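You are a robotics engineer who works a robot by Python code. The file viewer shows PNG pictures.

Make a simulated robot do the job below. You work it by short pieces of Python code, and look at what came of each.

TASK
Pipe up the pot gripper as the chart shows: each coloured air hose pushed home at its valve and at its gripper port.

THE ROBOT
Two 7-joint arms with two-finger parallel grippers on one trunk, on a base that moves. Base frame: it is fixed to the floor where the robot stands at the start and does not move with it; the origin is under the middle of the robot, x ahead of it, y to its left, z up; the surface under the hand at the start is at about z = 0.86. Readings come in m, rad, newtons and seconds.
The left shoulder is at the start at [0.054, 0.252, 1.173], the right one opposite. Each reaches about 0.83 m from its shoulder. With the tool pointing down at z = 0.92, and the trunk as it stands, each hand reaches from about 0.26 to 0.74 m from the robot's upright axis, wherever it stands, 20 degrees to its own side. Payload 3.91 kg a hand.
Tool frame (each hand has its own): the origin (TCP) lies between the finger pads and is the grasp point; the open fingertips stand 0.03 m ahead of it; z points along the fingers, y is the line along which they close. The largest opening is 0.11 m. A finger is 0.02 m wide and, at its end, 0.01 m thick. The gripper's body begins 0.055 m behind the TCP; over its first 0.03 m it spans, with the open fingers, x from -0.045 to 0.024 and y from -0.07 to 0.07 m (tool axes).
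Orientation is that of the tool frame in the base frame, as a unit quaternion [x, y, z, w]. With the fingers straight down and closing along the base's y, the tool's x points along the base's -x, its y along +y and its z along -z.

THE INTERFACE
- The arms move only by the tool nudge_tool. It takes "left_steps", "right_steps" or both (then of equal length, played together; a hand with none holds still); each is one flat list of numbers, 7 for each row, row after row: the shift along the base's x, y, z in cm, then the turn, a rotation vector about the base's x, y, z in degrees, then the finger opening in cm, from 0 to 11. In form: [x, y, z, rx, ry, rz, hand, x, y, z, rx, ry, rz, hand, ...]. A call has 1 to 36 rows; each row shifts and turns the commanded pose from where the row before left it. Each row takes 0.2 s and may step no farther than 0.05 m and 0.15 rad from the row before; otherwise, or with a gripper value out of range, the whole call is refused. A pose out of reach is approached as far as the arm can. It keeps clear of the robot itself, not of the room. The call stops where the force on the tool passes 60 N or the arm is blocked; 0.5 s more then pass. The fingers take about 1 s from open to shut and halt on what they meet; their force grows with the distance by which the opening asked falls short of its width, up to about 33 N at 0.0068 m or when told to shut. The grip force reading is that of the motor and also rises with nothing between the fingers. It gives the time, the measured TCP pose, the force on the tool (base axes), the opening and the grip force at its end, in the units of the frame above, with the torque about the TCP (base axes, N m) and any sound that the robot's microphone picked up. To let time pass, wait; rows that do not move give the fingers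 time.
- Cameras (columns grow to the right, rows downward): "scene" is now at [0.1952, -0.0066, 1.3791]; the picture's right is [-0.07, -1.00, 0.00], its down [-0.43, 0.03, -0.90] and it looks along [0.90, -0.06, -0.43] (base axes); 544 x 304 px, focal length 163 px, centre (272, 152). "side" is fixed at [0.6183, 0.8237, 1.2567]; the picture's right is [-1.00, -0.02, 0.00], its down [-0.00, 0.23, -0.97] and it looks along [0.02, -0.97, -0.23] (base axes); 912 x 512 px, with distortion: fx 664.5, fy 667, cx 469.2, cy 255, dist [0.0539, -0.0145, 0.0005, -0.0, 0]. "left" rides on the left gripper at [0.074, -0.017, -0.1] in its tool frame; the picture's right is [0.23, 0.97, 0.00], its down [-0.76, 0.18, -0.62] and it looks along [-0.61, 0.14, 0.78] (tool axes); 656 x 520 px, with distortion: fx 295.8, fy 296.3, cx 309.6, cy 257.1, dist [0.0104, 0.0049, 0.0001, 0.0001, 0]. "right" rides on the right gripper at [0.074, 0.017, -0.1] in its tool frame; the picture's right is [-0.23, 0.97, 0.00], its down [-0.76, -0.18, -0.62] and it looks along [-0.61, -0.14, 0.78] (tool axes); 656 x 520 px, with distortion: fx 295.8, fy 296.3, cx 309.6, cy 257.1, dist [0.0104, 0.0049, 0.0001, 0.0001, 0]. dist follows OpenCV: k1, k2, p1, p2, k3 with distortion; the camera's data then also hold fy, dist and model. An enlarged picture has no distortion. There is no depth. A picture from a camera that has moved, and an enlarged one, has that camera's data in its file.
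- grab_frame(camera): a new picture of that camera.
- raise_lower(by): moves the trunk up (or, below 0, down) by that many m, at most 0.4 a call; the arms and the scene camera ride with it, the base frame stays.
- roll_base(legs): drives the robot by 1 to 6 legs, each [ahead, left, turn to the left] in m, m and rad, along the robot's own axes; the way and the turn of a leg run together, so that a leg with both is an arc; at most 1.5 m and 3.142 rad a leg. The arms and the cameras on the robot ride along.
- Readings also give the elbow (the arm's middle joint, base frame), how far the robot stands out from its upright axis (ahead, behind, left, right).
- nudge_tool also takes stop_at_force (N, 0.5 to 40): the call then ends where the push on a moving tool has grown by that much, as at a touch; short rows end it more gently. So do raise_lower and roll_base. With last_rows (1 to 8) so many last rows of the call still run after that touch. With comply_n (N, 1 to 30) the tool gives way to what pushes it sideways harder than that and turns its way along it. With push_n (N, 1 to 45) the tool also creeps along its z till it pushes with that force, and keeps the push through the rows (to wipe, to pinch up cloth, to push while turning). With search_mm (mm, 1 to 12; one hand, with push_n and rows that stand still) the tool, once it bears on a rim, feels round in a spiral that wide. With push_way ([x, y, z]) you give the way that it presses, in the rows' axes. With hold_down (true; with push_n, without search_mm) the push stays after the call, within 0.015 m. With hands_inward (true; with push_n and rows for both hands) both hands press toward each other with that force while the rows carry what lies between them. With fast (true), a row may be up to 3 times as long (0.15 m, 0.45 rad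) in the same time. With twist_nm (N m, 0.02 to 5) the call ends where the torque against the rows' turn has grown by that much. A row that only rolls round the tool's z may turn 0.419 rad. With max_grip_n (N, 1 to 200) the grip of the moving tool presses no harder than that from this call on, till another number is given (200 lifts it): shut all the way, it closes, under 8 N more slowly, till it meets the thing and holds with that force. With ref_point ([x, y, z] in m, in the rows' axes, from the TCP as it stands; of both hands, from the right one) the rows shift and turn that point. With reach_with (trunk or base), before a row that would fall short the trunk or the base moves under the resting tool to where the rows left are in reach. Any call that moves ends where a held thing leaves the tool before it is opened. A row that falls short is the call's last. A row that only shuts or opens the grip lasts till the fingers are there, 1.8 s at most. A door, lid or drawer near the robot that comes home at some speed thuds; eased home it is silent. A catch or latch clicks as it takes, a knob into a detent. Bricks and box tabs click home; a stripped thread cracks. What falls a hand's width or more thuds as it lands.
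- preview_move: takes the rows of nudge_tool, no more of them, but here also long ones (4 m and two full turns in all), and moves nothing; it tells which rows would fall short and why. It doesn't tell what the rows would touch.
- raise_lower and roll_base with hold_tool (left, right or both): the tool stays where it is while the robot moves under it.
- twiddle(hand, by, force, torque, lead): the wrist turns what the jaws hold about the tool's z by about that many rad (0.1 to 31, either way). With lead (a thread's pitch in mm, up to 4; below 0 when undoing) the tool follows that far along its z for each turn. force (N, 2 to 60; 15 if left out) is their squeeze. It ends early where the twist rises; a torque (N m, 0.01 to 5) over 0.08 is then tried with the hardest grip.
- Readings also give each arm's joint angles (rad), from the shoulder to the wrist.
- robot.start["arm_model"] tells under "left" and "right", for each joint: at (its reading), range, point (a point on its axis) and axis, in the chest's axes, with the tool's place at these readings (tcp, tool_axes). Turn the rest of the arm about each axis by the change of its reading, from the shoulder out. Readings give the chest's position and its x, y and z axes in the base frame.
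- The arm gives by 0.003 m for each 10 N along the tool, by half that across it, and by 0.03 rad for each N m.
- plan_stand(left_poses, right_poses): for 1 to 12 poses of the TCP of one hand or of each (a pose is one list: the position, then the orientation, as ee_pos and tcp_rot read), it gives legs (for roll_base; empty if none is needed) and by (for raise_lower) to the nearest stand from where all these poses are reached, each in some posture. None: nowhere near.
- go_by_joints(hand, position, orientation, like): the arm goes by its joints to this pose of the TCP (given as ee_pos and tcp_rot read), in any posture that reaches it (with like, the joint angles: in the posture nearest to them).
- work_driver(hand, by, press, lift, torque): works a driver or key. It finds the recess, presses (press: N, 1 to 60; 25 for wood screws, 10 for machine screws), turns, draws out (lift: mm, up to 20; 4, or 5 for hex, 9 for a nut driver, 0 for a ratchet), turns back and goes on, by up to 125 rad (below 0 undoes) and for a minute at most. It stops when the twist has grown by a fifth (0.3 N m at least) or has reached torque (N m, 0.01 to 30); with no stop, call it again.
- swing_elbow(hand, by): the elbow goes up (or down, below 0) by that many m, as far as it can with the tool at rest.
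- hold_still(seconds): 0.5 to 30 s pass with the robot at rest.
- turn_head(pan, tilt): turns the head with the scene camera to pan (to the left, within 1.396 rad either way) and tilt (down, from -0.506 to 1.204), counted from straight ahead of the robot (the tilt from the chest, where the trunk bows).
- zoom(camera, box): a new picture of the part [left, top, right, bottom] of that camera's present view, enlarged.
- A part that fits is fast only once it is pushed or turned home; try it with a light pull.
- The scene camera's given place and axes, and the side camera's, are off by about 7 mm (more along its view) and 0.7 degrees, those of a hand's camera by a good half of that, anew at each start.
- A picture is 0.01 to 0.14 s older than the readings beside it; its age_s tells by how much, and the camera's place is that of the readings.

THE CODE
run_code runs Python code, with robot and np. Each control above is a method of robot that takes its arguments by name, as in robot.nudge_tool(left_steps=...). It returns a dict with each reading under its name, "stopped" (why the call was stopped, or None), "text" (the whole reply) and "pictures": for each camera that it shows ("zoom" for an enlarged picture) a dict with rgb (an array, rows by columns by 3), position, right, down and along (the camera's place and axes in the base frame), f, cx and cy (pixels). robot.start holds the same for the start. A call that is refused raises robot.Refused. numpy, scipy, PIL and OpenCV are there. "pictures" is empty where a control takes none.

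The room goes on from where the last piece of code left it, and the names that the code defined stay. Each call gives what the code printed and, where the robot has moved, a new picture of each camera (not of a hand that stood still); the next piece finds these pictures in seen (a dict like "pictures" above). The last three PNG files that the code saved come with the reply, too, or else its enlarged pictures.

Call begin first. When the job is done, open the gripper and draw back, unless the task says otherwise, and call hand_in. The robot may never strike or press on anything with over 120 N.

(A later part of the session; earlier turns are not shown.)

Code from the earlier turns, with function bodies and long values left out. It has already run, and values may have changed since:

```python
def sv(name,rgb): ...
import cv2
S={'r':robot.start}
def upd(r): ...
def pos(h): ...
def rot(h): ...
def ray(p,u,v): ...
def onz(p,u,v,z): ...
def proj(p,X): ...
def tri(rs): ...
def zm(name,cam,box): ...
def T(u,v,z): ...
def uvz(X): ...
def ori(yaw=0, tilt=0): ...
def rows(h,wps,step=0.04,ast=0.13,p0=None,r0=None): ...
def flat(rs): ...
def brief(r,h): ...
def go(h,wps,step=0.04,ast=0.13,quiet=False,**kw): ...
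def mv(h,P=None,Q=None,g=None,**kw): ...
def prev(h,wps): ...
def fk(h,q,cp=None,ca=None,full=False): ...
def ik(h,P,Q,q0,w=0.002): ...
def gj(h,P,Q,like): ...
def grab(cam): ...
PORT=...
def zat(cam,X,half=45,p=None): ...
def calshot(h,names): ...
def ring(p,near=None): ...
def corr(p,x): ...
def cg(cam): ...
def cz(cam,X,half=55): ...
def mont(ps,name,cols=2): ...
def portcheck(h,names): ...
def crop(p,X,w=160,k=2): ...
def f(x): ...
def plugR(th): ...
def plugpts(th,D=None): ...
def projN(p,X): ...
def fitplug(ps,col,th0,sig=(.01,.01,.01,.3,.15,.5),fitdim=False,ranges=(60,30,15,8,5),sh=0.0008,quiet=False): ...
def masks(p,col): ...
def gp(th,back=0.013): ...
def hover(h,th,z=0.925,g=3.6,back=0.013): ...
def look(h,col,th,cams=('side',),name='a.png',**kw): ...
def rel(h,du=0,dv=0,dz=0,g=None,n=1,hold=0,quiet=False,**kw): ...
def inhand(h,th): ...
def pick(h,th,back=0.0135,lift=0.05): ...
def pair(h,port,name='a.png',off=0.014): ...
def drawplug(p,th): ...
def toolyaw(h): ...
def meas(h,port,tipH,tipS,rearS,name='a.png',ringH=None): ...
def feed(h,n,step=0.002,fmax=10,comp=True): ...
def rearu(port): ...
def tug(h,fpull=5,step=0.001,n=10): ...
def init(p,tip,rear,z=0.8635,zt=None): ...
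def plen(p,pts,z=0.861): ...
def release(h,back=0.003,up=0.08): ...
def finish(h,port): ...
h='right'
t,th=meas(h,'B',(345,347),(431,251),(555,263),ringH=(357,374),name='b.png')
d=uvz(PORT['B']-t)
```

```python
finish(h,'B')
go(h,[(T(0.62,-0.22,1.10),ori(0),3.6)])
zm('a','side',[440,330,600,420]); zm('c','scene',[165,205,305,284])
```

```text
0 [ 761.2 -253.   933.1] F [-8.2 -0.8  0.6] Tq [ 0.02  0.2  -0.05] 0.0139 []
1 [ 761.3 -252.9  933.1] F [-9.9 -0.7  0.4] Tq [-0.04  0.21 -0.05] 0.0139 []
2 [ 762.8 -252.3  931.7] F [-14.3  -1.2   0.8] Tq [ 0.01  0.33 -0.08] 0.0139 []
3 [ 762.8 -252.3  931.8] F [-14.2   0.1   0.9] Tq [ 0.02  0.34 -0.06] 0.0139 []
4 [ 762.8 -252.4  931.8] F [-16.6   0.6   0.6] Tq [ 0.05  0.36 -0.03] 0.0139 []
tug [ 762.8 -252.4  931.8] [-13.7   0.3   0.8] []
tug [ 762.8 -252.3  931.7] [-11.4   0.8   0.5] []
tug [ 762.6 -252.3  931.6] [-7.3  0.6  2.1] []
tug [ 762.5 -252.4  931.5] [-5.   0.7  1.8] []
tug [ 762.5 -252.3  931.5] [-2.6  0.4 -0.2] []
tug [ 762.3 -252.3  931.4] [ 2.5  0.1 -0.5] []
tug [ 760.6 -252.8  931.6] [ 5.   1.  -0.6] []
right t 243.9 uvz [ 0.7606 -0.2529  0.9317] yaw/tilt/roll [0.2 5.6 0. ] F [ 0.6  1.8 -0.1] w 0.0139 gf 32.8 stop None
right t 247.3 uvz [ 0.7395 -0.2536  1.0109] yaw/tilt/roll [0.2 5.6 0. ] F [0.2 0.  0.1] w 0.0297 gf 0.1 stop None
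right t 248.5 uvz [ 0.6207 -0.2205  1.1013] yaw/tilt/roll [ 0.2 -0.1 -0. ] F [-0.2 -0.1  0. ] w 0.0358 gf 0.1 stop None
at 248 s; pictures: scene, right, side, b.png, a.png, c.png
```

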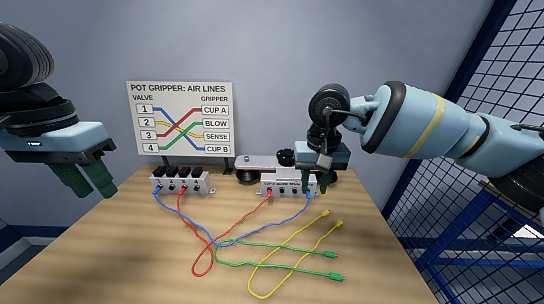

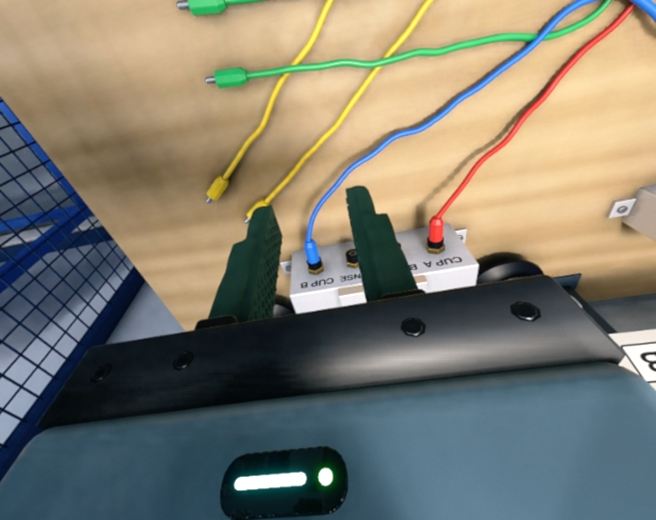

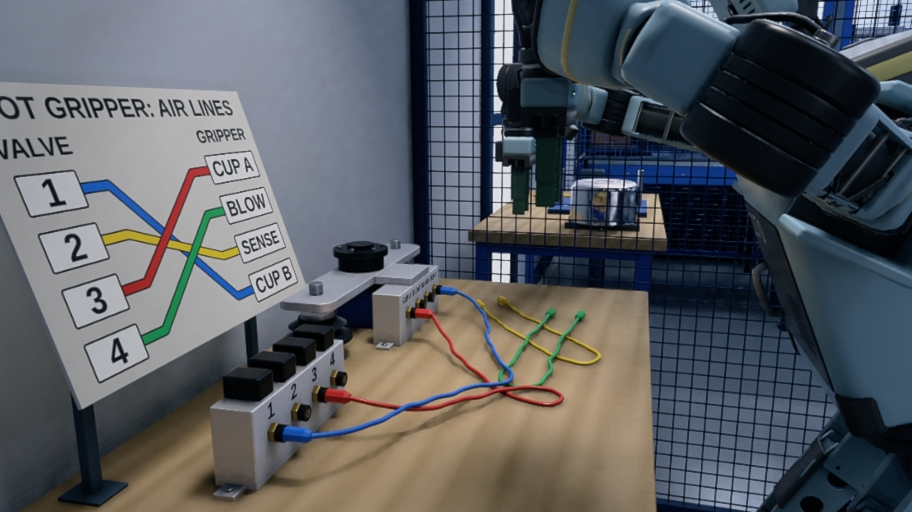

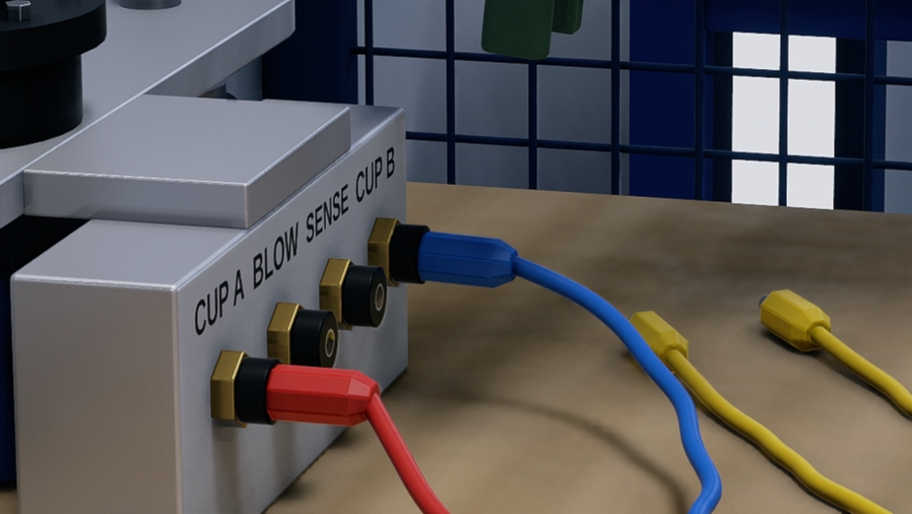

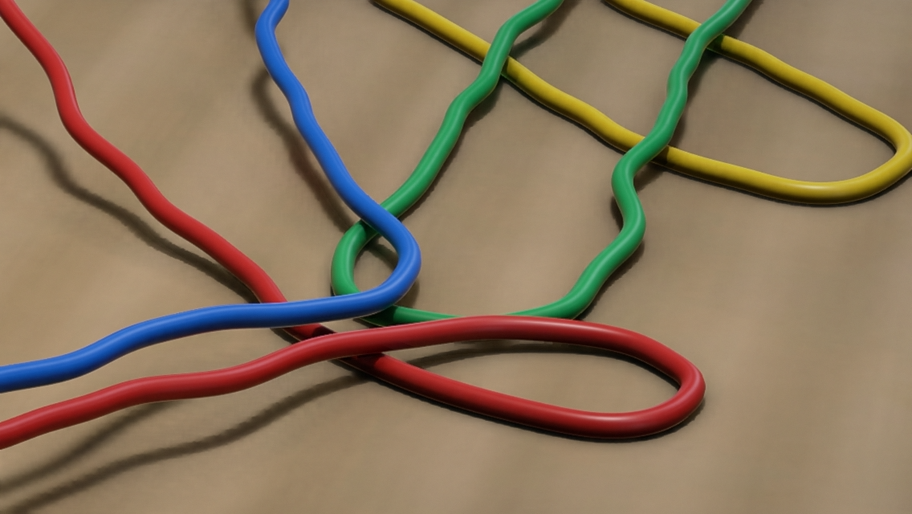

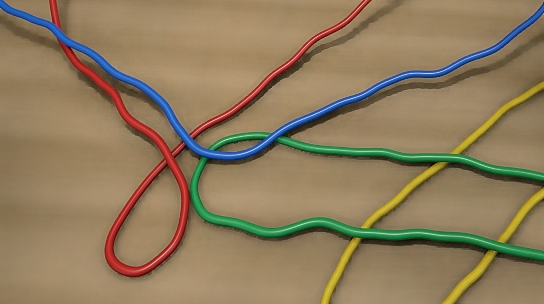

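```python
p=cg('right'); thg2=init(p,(206,80),(247,75)); thg2=look('right','green',thg2,name='b.png')
thy1=init(p,(208,201),(224,178)); print(thy1)
go('right',[(T(0.48,-0.53,1.13),ori(-20),3.6)]); print(S['stands out'],uvz(np.array(S['right_elbow'])))
c=gp(thg2); yw=np.degrees(thg2[3])
prev('left',[(T(0.55,0.0,1.08),ori(-50),None),(np.r_[c[:2],1.0],ori(yw),None),(np.r_[c[:2],0.885],ori(yw),None),(T(0.53,-0.35,0.97),ori(yw),None),(T(0.55,-0.1,1.15),ori(-50),None),(T(0.70,0.19,0.97),ori(0),None),(T(0.769,0.188,0.933),ori(0),None)])
```

```text
plug face uvz [ 0.5672 -0.2998  0.8626] yaw/pitch/roll [-97.   -3.6   2.5] n [101, 47] sd [0.33 0.52 1.1 ] [0.4 1.6 1. ] shift [ 0.  -0.2 -0.9 -1.5] 
[ 0.6792 -0.3568  0.8635 -0.9302 -0.      0.    ]
right t 251.3 uvz [ 0.4785 -0.5274  1.1276] yaw/tilt/roll [-20.    0.3   0.2] F [0.1 0.7 0.1] w 0.0358 gf 0.0 stop None
[0.444, 0.28, 0.607, 0.648] [ 0.2459 -0.7005  1.1979]
left hand would fall short: row 10, 11, 12 (row 10: the arm would meet the robot's body; short by 0.056 m and 0.0 rad; another posture of the arm reaches the last pose; with reach_with the robot looks for a place from which the rows are in reach)
at 251 s; pictures: scene, right, side, b.png
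```

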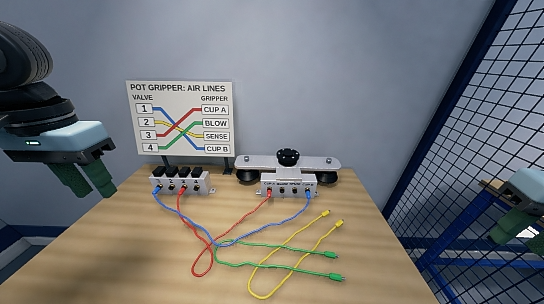

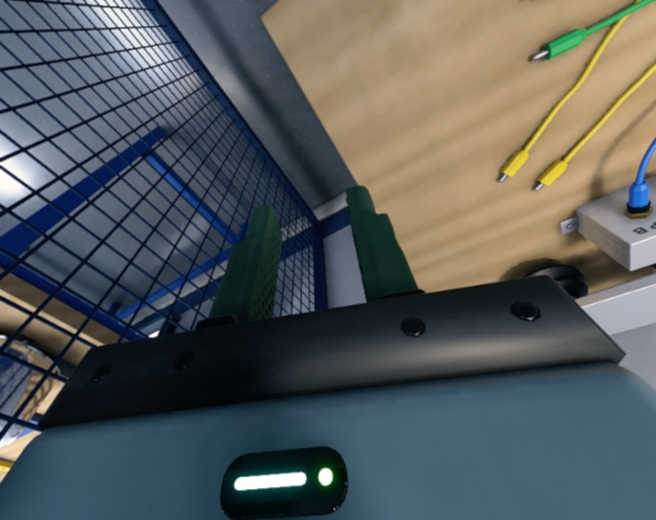

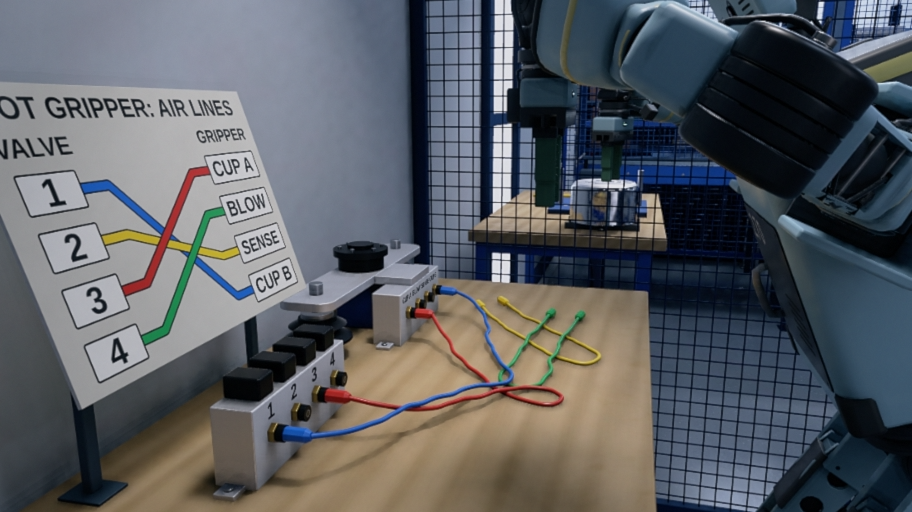

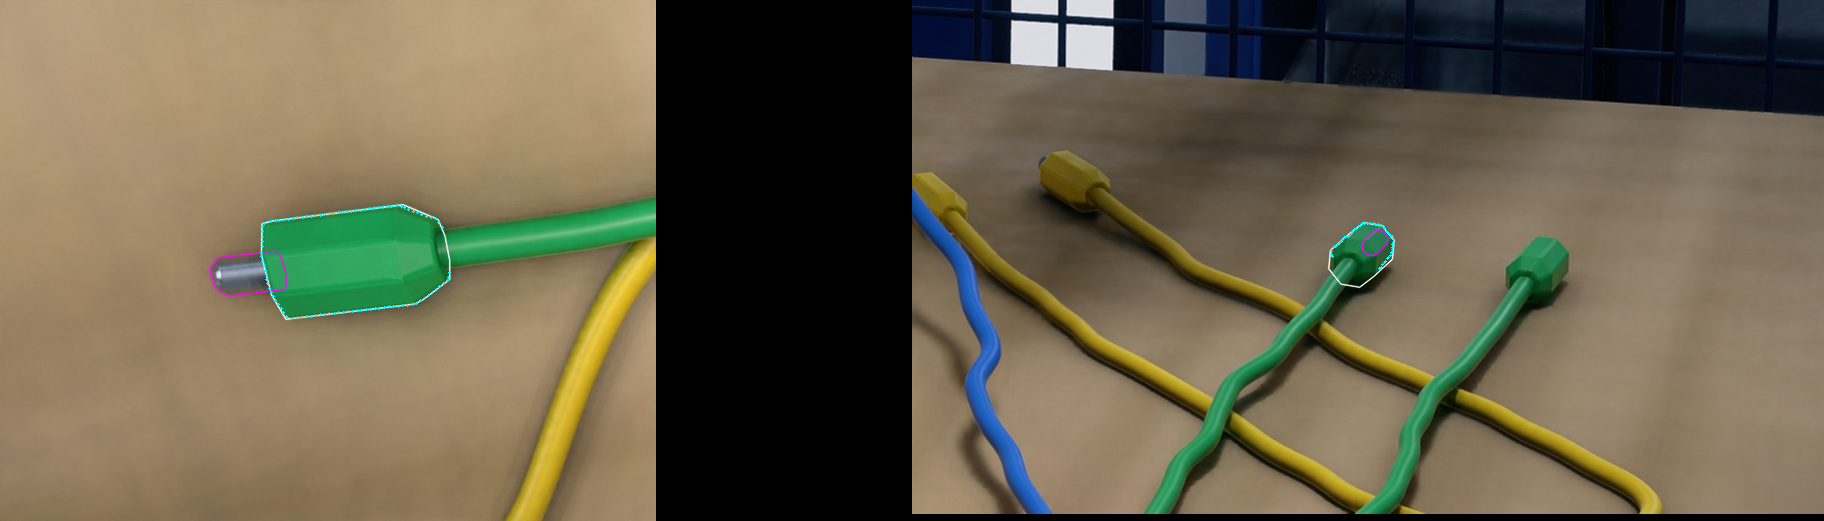

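```python
r=upd(robot.roll_base(legs=[[0,0,-0.385]])); brief(r,'left'); brief(r,'right'); print(r['robot x, y, heading'],r['stands out'],uvz(np.array(S['right_elbow'])))
prev('left',[(np.r_[c[:2],1.0],ori(yw),None),(np.r_[c[:2],0.885],ori(yw),None),(T(0.53,-0.37,0.97),ori(yw),None),(T(0.55,-0.1,1.15),ori(-50),None),(T(0.70,0.19,0.97),ori(0),None),(T(0.769,0.188,0.933),ori(0),None)])
prev('left',[(T(0.51,-0.28,1.0),ori(-90),None),(T(0.51,-0.28,0.885),ori(-90),None),(T(0.70,-0.15,0.98),ori(0),None),(T(0.769,-0.152,0.933),ori(0),None)])
prev('left',[(T(0.715,-0.316,1.0),ori(-40),None),(T(0.715,-0.316,0.885),ori(-40),None),(T(0.6,0.0,1.1),ori(0),None),(T(0.769,0.288,0.933),ori(0),None)])
prev('left',[(T(0.673,-0.35,1.0),ori(-50),None),(T(0.673,-0.35,0.885),ori(-50),None),(T(0.7,-0.2,0.98),ori(0),None),(T(0.769,-0.202,0.933),ori(0),None)])
```

```text
left t 252.7 uvz [0.6099 0.0334 1.1792] yaw/tilt/roll [-21.5  -0.3   0.2] F [-0.1 -0.  -0.7] w 0.0354 gf 0.1 stop None
right t 252.7 uvz [ 0.3024 -0.6288  1.1273] yaw/tilt/roll [-41.6   0.4   0.3] F [-0.2  0.1 -0.4] w 0.0358 gf 0.0 stop None
[0.1004, -0.1449, -0.586] [0.444, 0.28, 0.606, 0.648] [ 0.0231 -0.7015  1.201 ]
every row is in reach
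every row is in reach
every row is in reach
every row is in reach
at 253 s; pictures: scene, right, left, side
```

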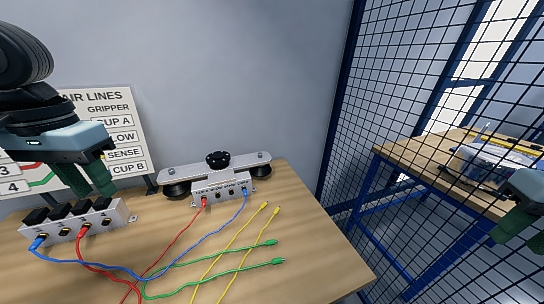

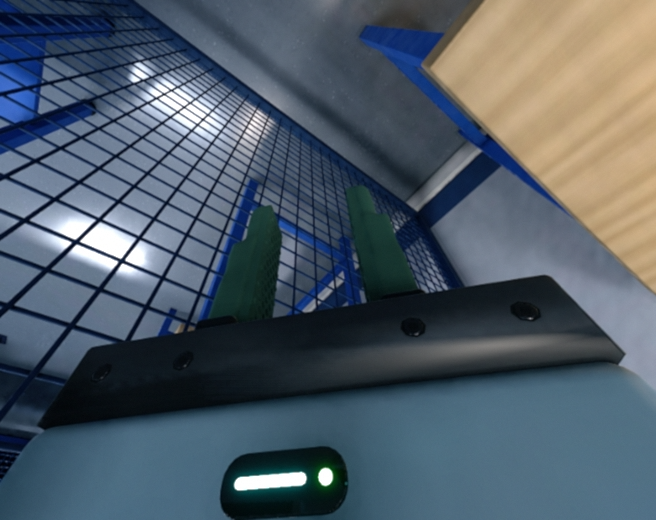

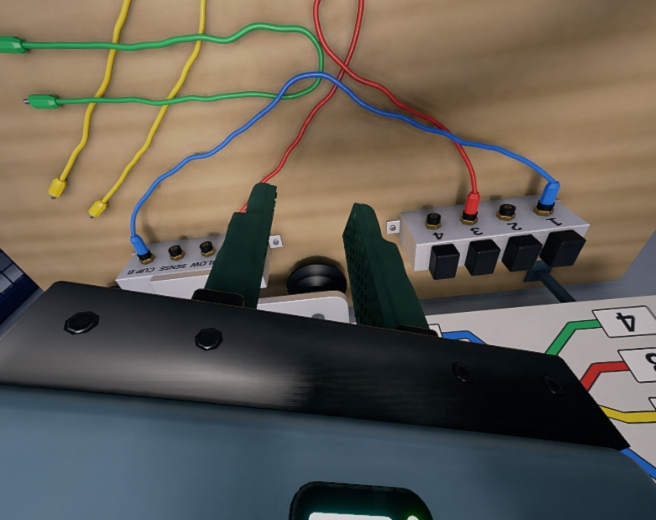

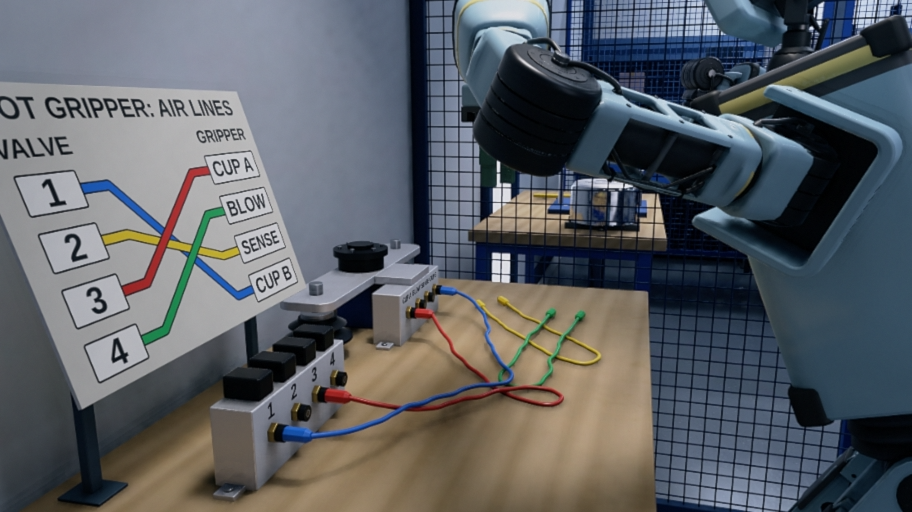

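```python
h='left'
upd(robot.turn_head(pan=0.35,tilt=0.6))
go(h,[(T(0.58,-0.15,1.10),ori(-70),3.6)],quiet=True)
hover(h,thg2,z=0.93)
thg2=look(h,'green',thg2)
```

```text
left t 257.9 uvz [ 0.5694 -0.2881  0.93  ] yaw/tilt/roll [-96.9  -0.   -0.3] F [ 0.4  0.9 -0.4] w 0.0354 gf 0.1 stop None
plug face uvz [ 0.5682 -0.3     0.8637] yaw/pitch/roll [-97.   -3.6   2.7] n [0, 1] sd [7.57 9.89 6.85] [17.2  8.6 28.6] shift [-0.  0. -0. -0.]
at 258 s; pictures: scene, left, side, a.png
```

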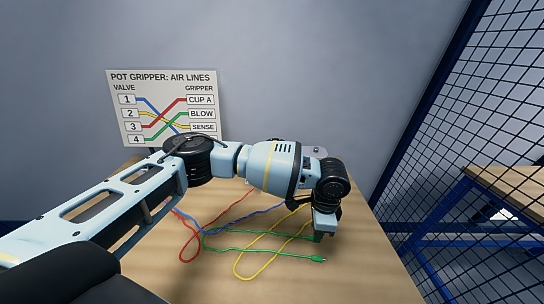

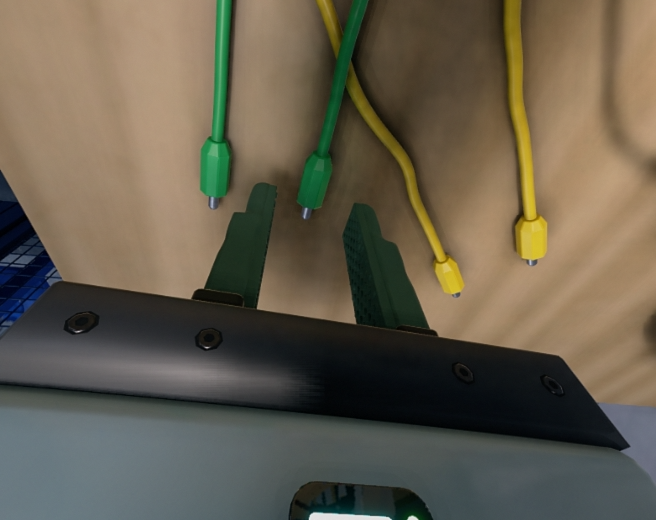

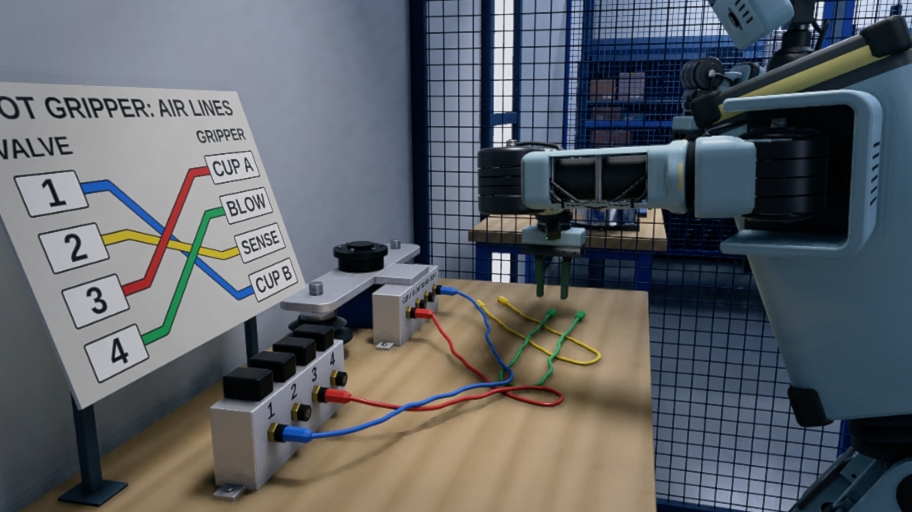

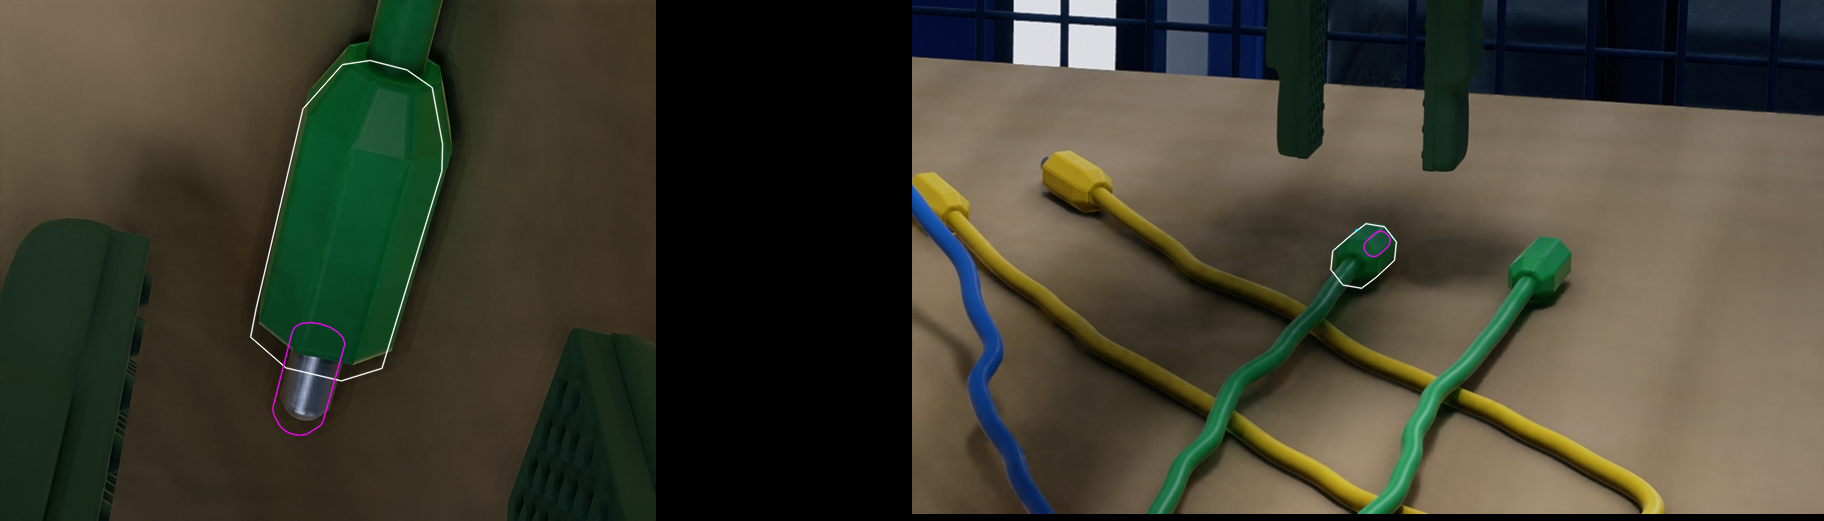

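```python
def masks(p,col):
    hsv=cv2.cvtColor(cv2.GaussianBlur(p['rgb'],(0,0),0.8),cv2.COLOR_RGB2HSV).astype(float); H,Sa,Va=hsv[...,0]*2,hsv[...,1]/255,hsv[...,2]/255
    m={'blue':(H>200)&(H<250)&(Sa>0.4)&(Va>0.17),'red':((H<20)|(H>335))&(Sa>0.55)&(Va>0.25),'yellow':(H>41)&(H<66)&(Sa>0.58)&(Va>0.25),'green':(H>95)&(H<165)&(((Sa>0.62)&(Va>0.17))|((Sa>0.45)&(Va>0.36)))}[col]
    fing=(H>100)&(H<200)&(Sa>0.2)&(Sa<0.6)&(Va<=0.33)&(Va>0.03)
    if col=='green': fing=fing&False
    return m,fing
thg2=look(h,'green',thg2,name='b.png')
if abs(thg2[1]+0.298)<0.003 and abs(thg2[0]-0.568)<0.004:
    th=pick(h,thg2,back=0.014,lift=0.05)
    go(h,[(T(0.53,-0.37,0.97),ori(-97),0)],step=0.012)
```

```text
plug face uvz [ 0.5685 -0.2977  0.8638] yaw/pitch/roll [-96.9  -5.5  -3. ] n [91, 54] sd [0.39 0.5  0.73] [0.3 1.1 1.3] shift [ 0.1 -0.   0.8 -0.7] 
left t 261.1 uvz [ 0.5713 -0.2843  0.8897] yaw/tilt/roll [-97.3   0.    0.3] F [ 0.4 -0.4 -0.4] w 0.0354 gf 0.0 stop stopped in row 5 (left hand): the force on the tool changed by as much as was asked; the commanded pose now lies on the row's line, as far along as the tool got
   ! stopped in row 5 (left hand): the force on the tool changed by as much as was asked; the commanded pose now lies on the row's line, as far along as the tool got
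left t 262.8 uvz [ 0.5713 -0.2843  0.8898] yaw/tilt/roll [-97.3   0.    0.3] F [0.1 0.1 0.4] w 0.0136 gf 33.1 stop None
left t 264.1 uvz [ 0.5702 -0.2823  0.9396] yaw/tilt/roll [-97.3   0.1   0.3] F [-0.3 -0.4  0.8] w 0.0136 gf 32.9 stop None
left t 266.4 uvz [ 0.5288 -0.3721  0.9713] yaw/tilt/roll [-96.8   0.1  -0.3] F [-0.3 -0.1 -0.4] w 0.0136 gf 33.1 stop None
at 266 s; pictures: scene, left, side, b.png
```

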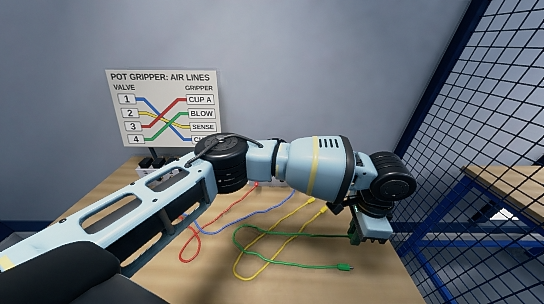

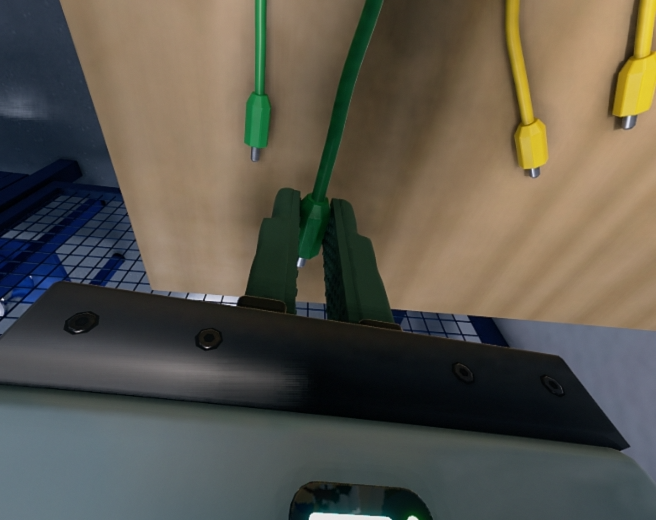

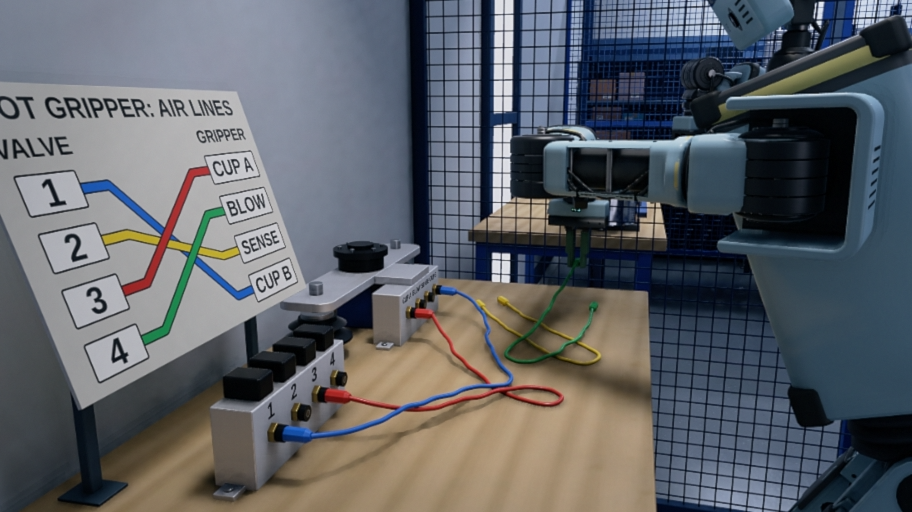

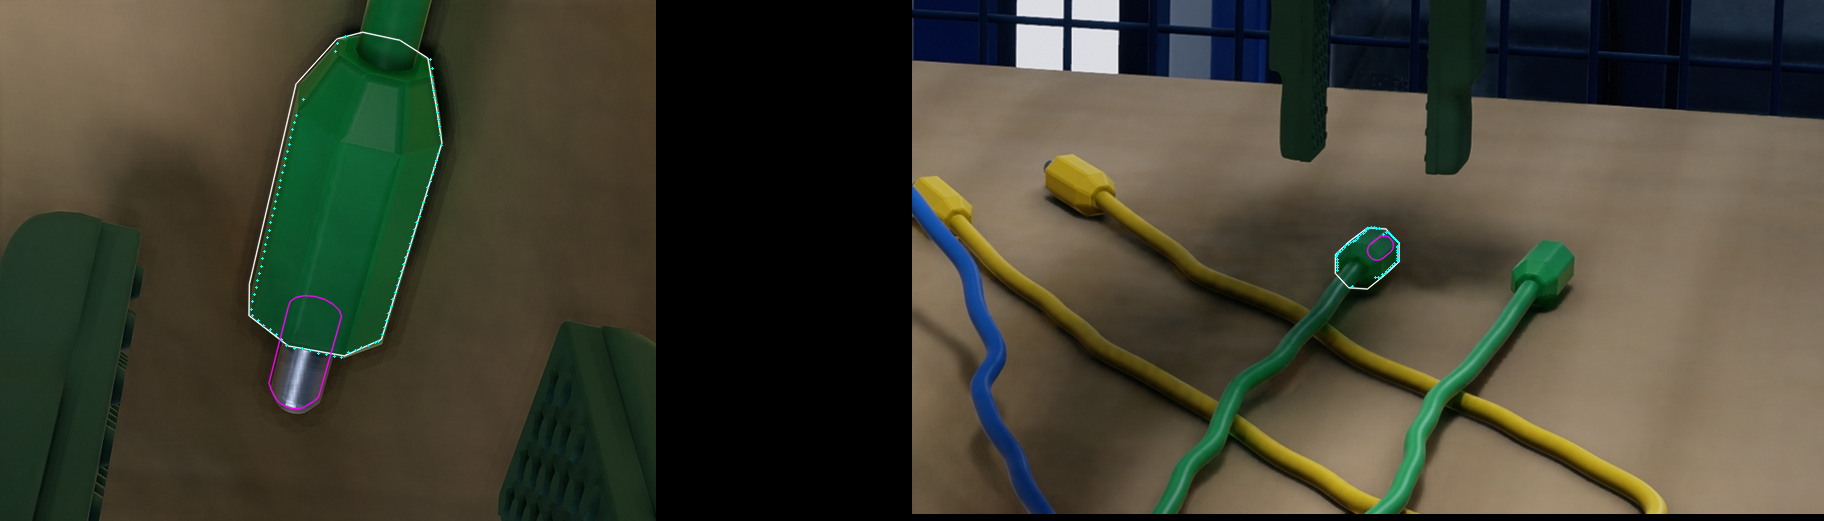

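```python
go(h,[(T(0.53,-0.33,1.10),ori(-88),0),(T(0.56,-0.17,1.22),ori(-55),0)],step=0.02); sv('b.png',grab('side')['rgb'])
go(h,[(T(0.63,0.08,1.17),ori(-15),0),(T(0.69,0.18,1.03),ori(0,4),0)],step=0.02)
```

```text
left t 270.4 uvz [ 0.5615 -0.1696  1.2198] yaw/tilt/roll [-55.1   0.3   0.2] F [ 0.3  0.3 -0.4] w 0.0136 gf 33.2 stop None
left t 276.1 uvz [0.6912 0.1781 1.0307] yaw/tilt/roll [-0.2  3.9 -0. ] F [0.1 0.4 0.1] w 0.0136 gf 33.1 stop None
at 276 s; pictures: scene, left, side, b.png
```

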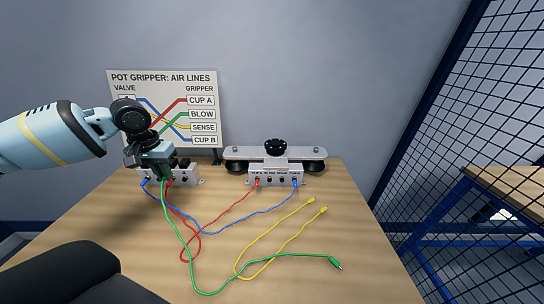

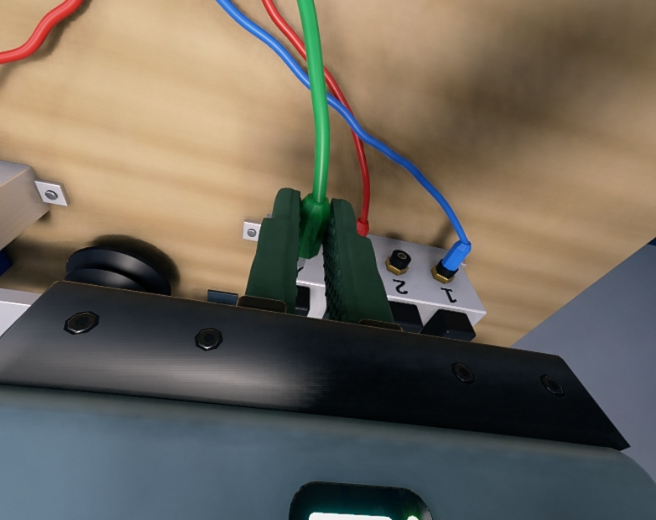

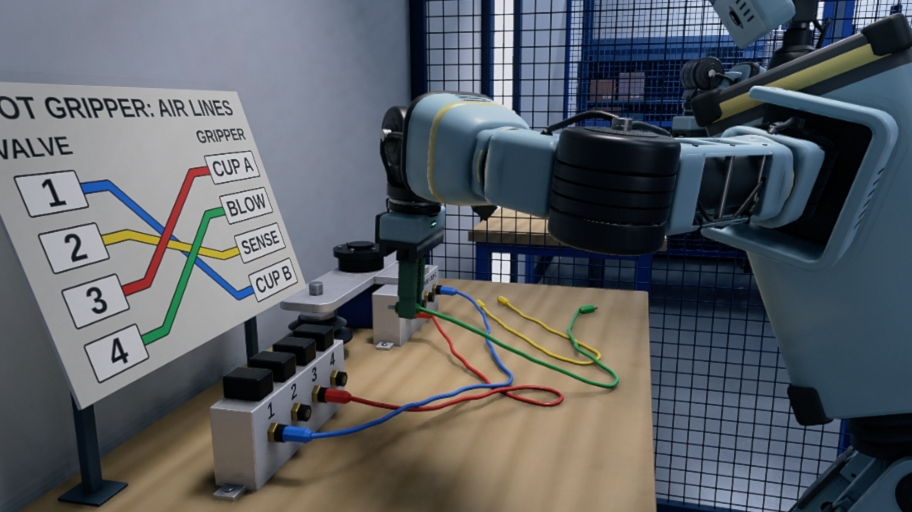

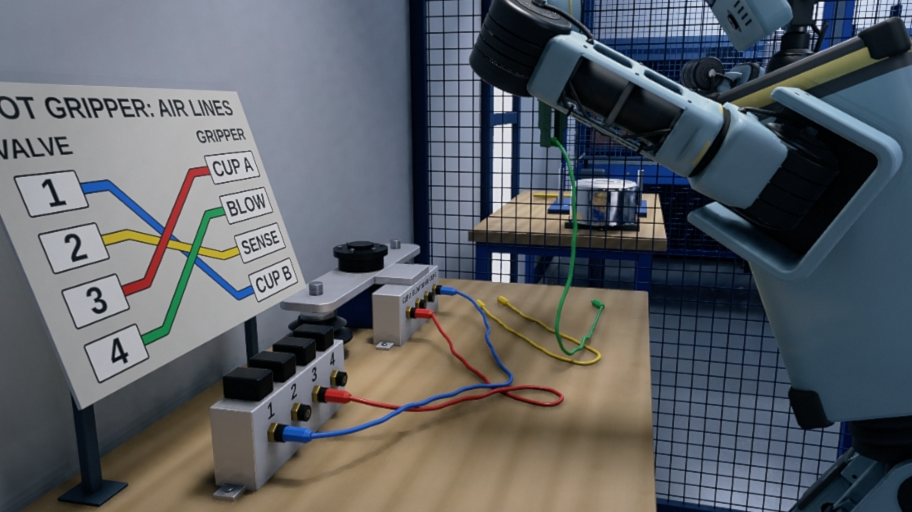

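```python
go(h,[(T(0.72,0.1883,0.96),ori(0,5),0),(T(0.7355,0.1883,0.931),ori(0,5),0),(None,None,0)],step=0.012)
pair(h,'v4')
```

```text
left t 279.0 uvz [0.7337 0.1912 0.9319] yaw/tilt/roll [-0.   5.2 -0.1] F [-0.6 -0.  -0.1] w 0.0136 gf 32.7 stop None
left t 279.6 uvz [0.7338 0.1909 0.9319] yaw/tilt/roll [-0.   5.2 -0.1] F [ 0.1 -0.6  0. ] w 0.0136 gf 33.0 stop None
port at [280.8 432.3] ring None
port at [360.4 246.6] ring (array([360.557 , 246.4588]), 31.156742095947266, 39.47626876831055)
at 280 s; pictures: scene, left, side, a.png
```

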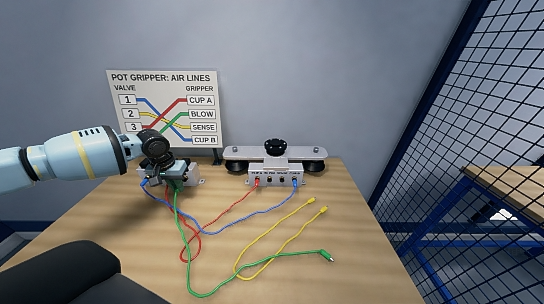

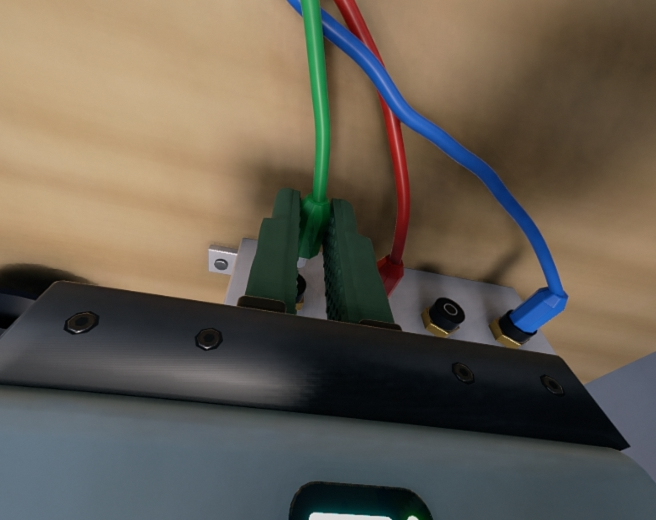

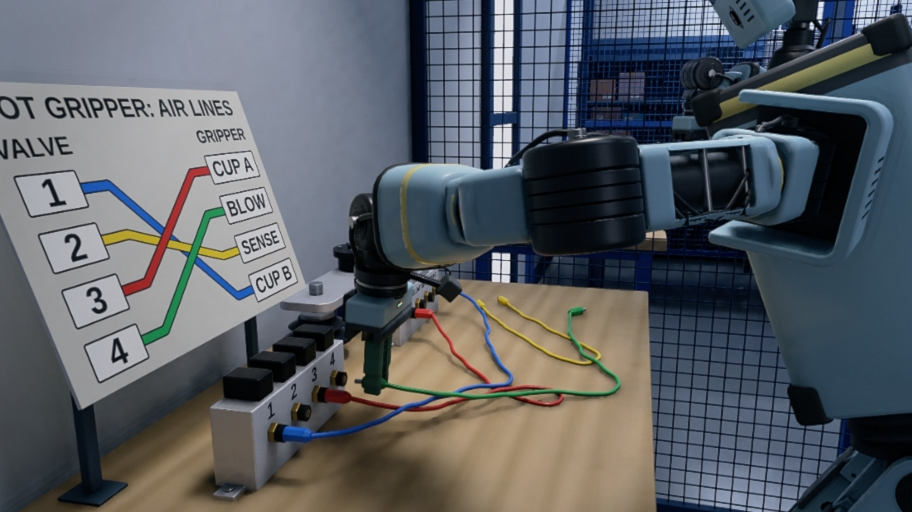

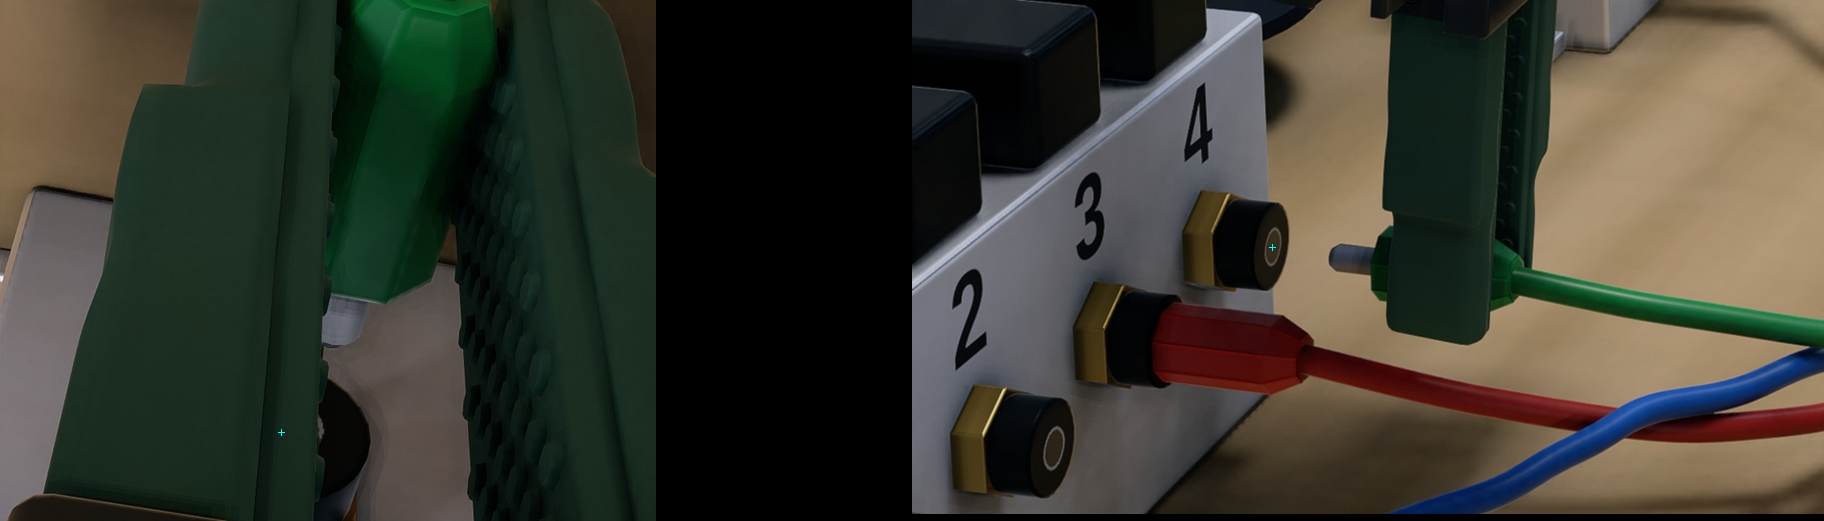

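```python
t,th=meas(h,'v4',(334,328),(420,257),(604,280),ringH=(289,431),name='b.png')
d=uvz(PORT['v4']-t)
rel(h,du=d[0]-0.004,dv=d[1],dz=d[2],n=3,hold=2)
pair(h,'v4',off=0.004)
```

```text
tip-port mm [-15.19   1.8   -0.48] err [0.7, 0.7] len 41.6 pitch 0.0 yaw -0.0 tip in tool [-25.8  -0.7  29.8]
left t 280.6 uvz [0.7439 0.1871 0.9311] yaw/tilt/roll [-0.   5.2 -0.1] F [ 0.1 -1.  -0.7] w 0.0136 gf 33.0 stop None
left t 281.2 uvz [0.744  0.1872 0.9312] yaw/tilt/roll [-0.   5.2 -0.1] F [-0.1 -0.3  0.1] w 0.0136 gf 32.7 stop None
port at [295.3 372.1] ring None
port at [403.7 251.5] ring None
at 281 s; pictures: scene, left, side, b.png, a.png
```

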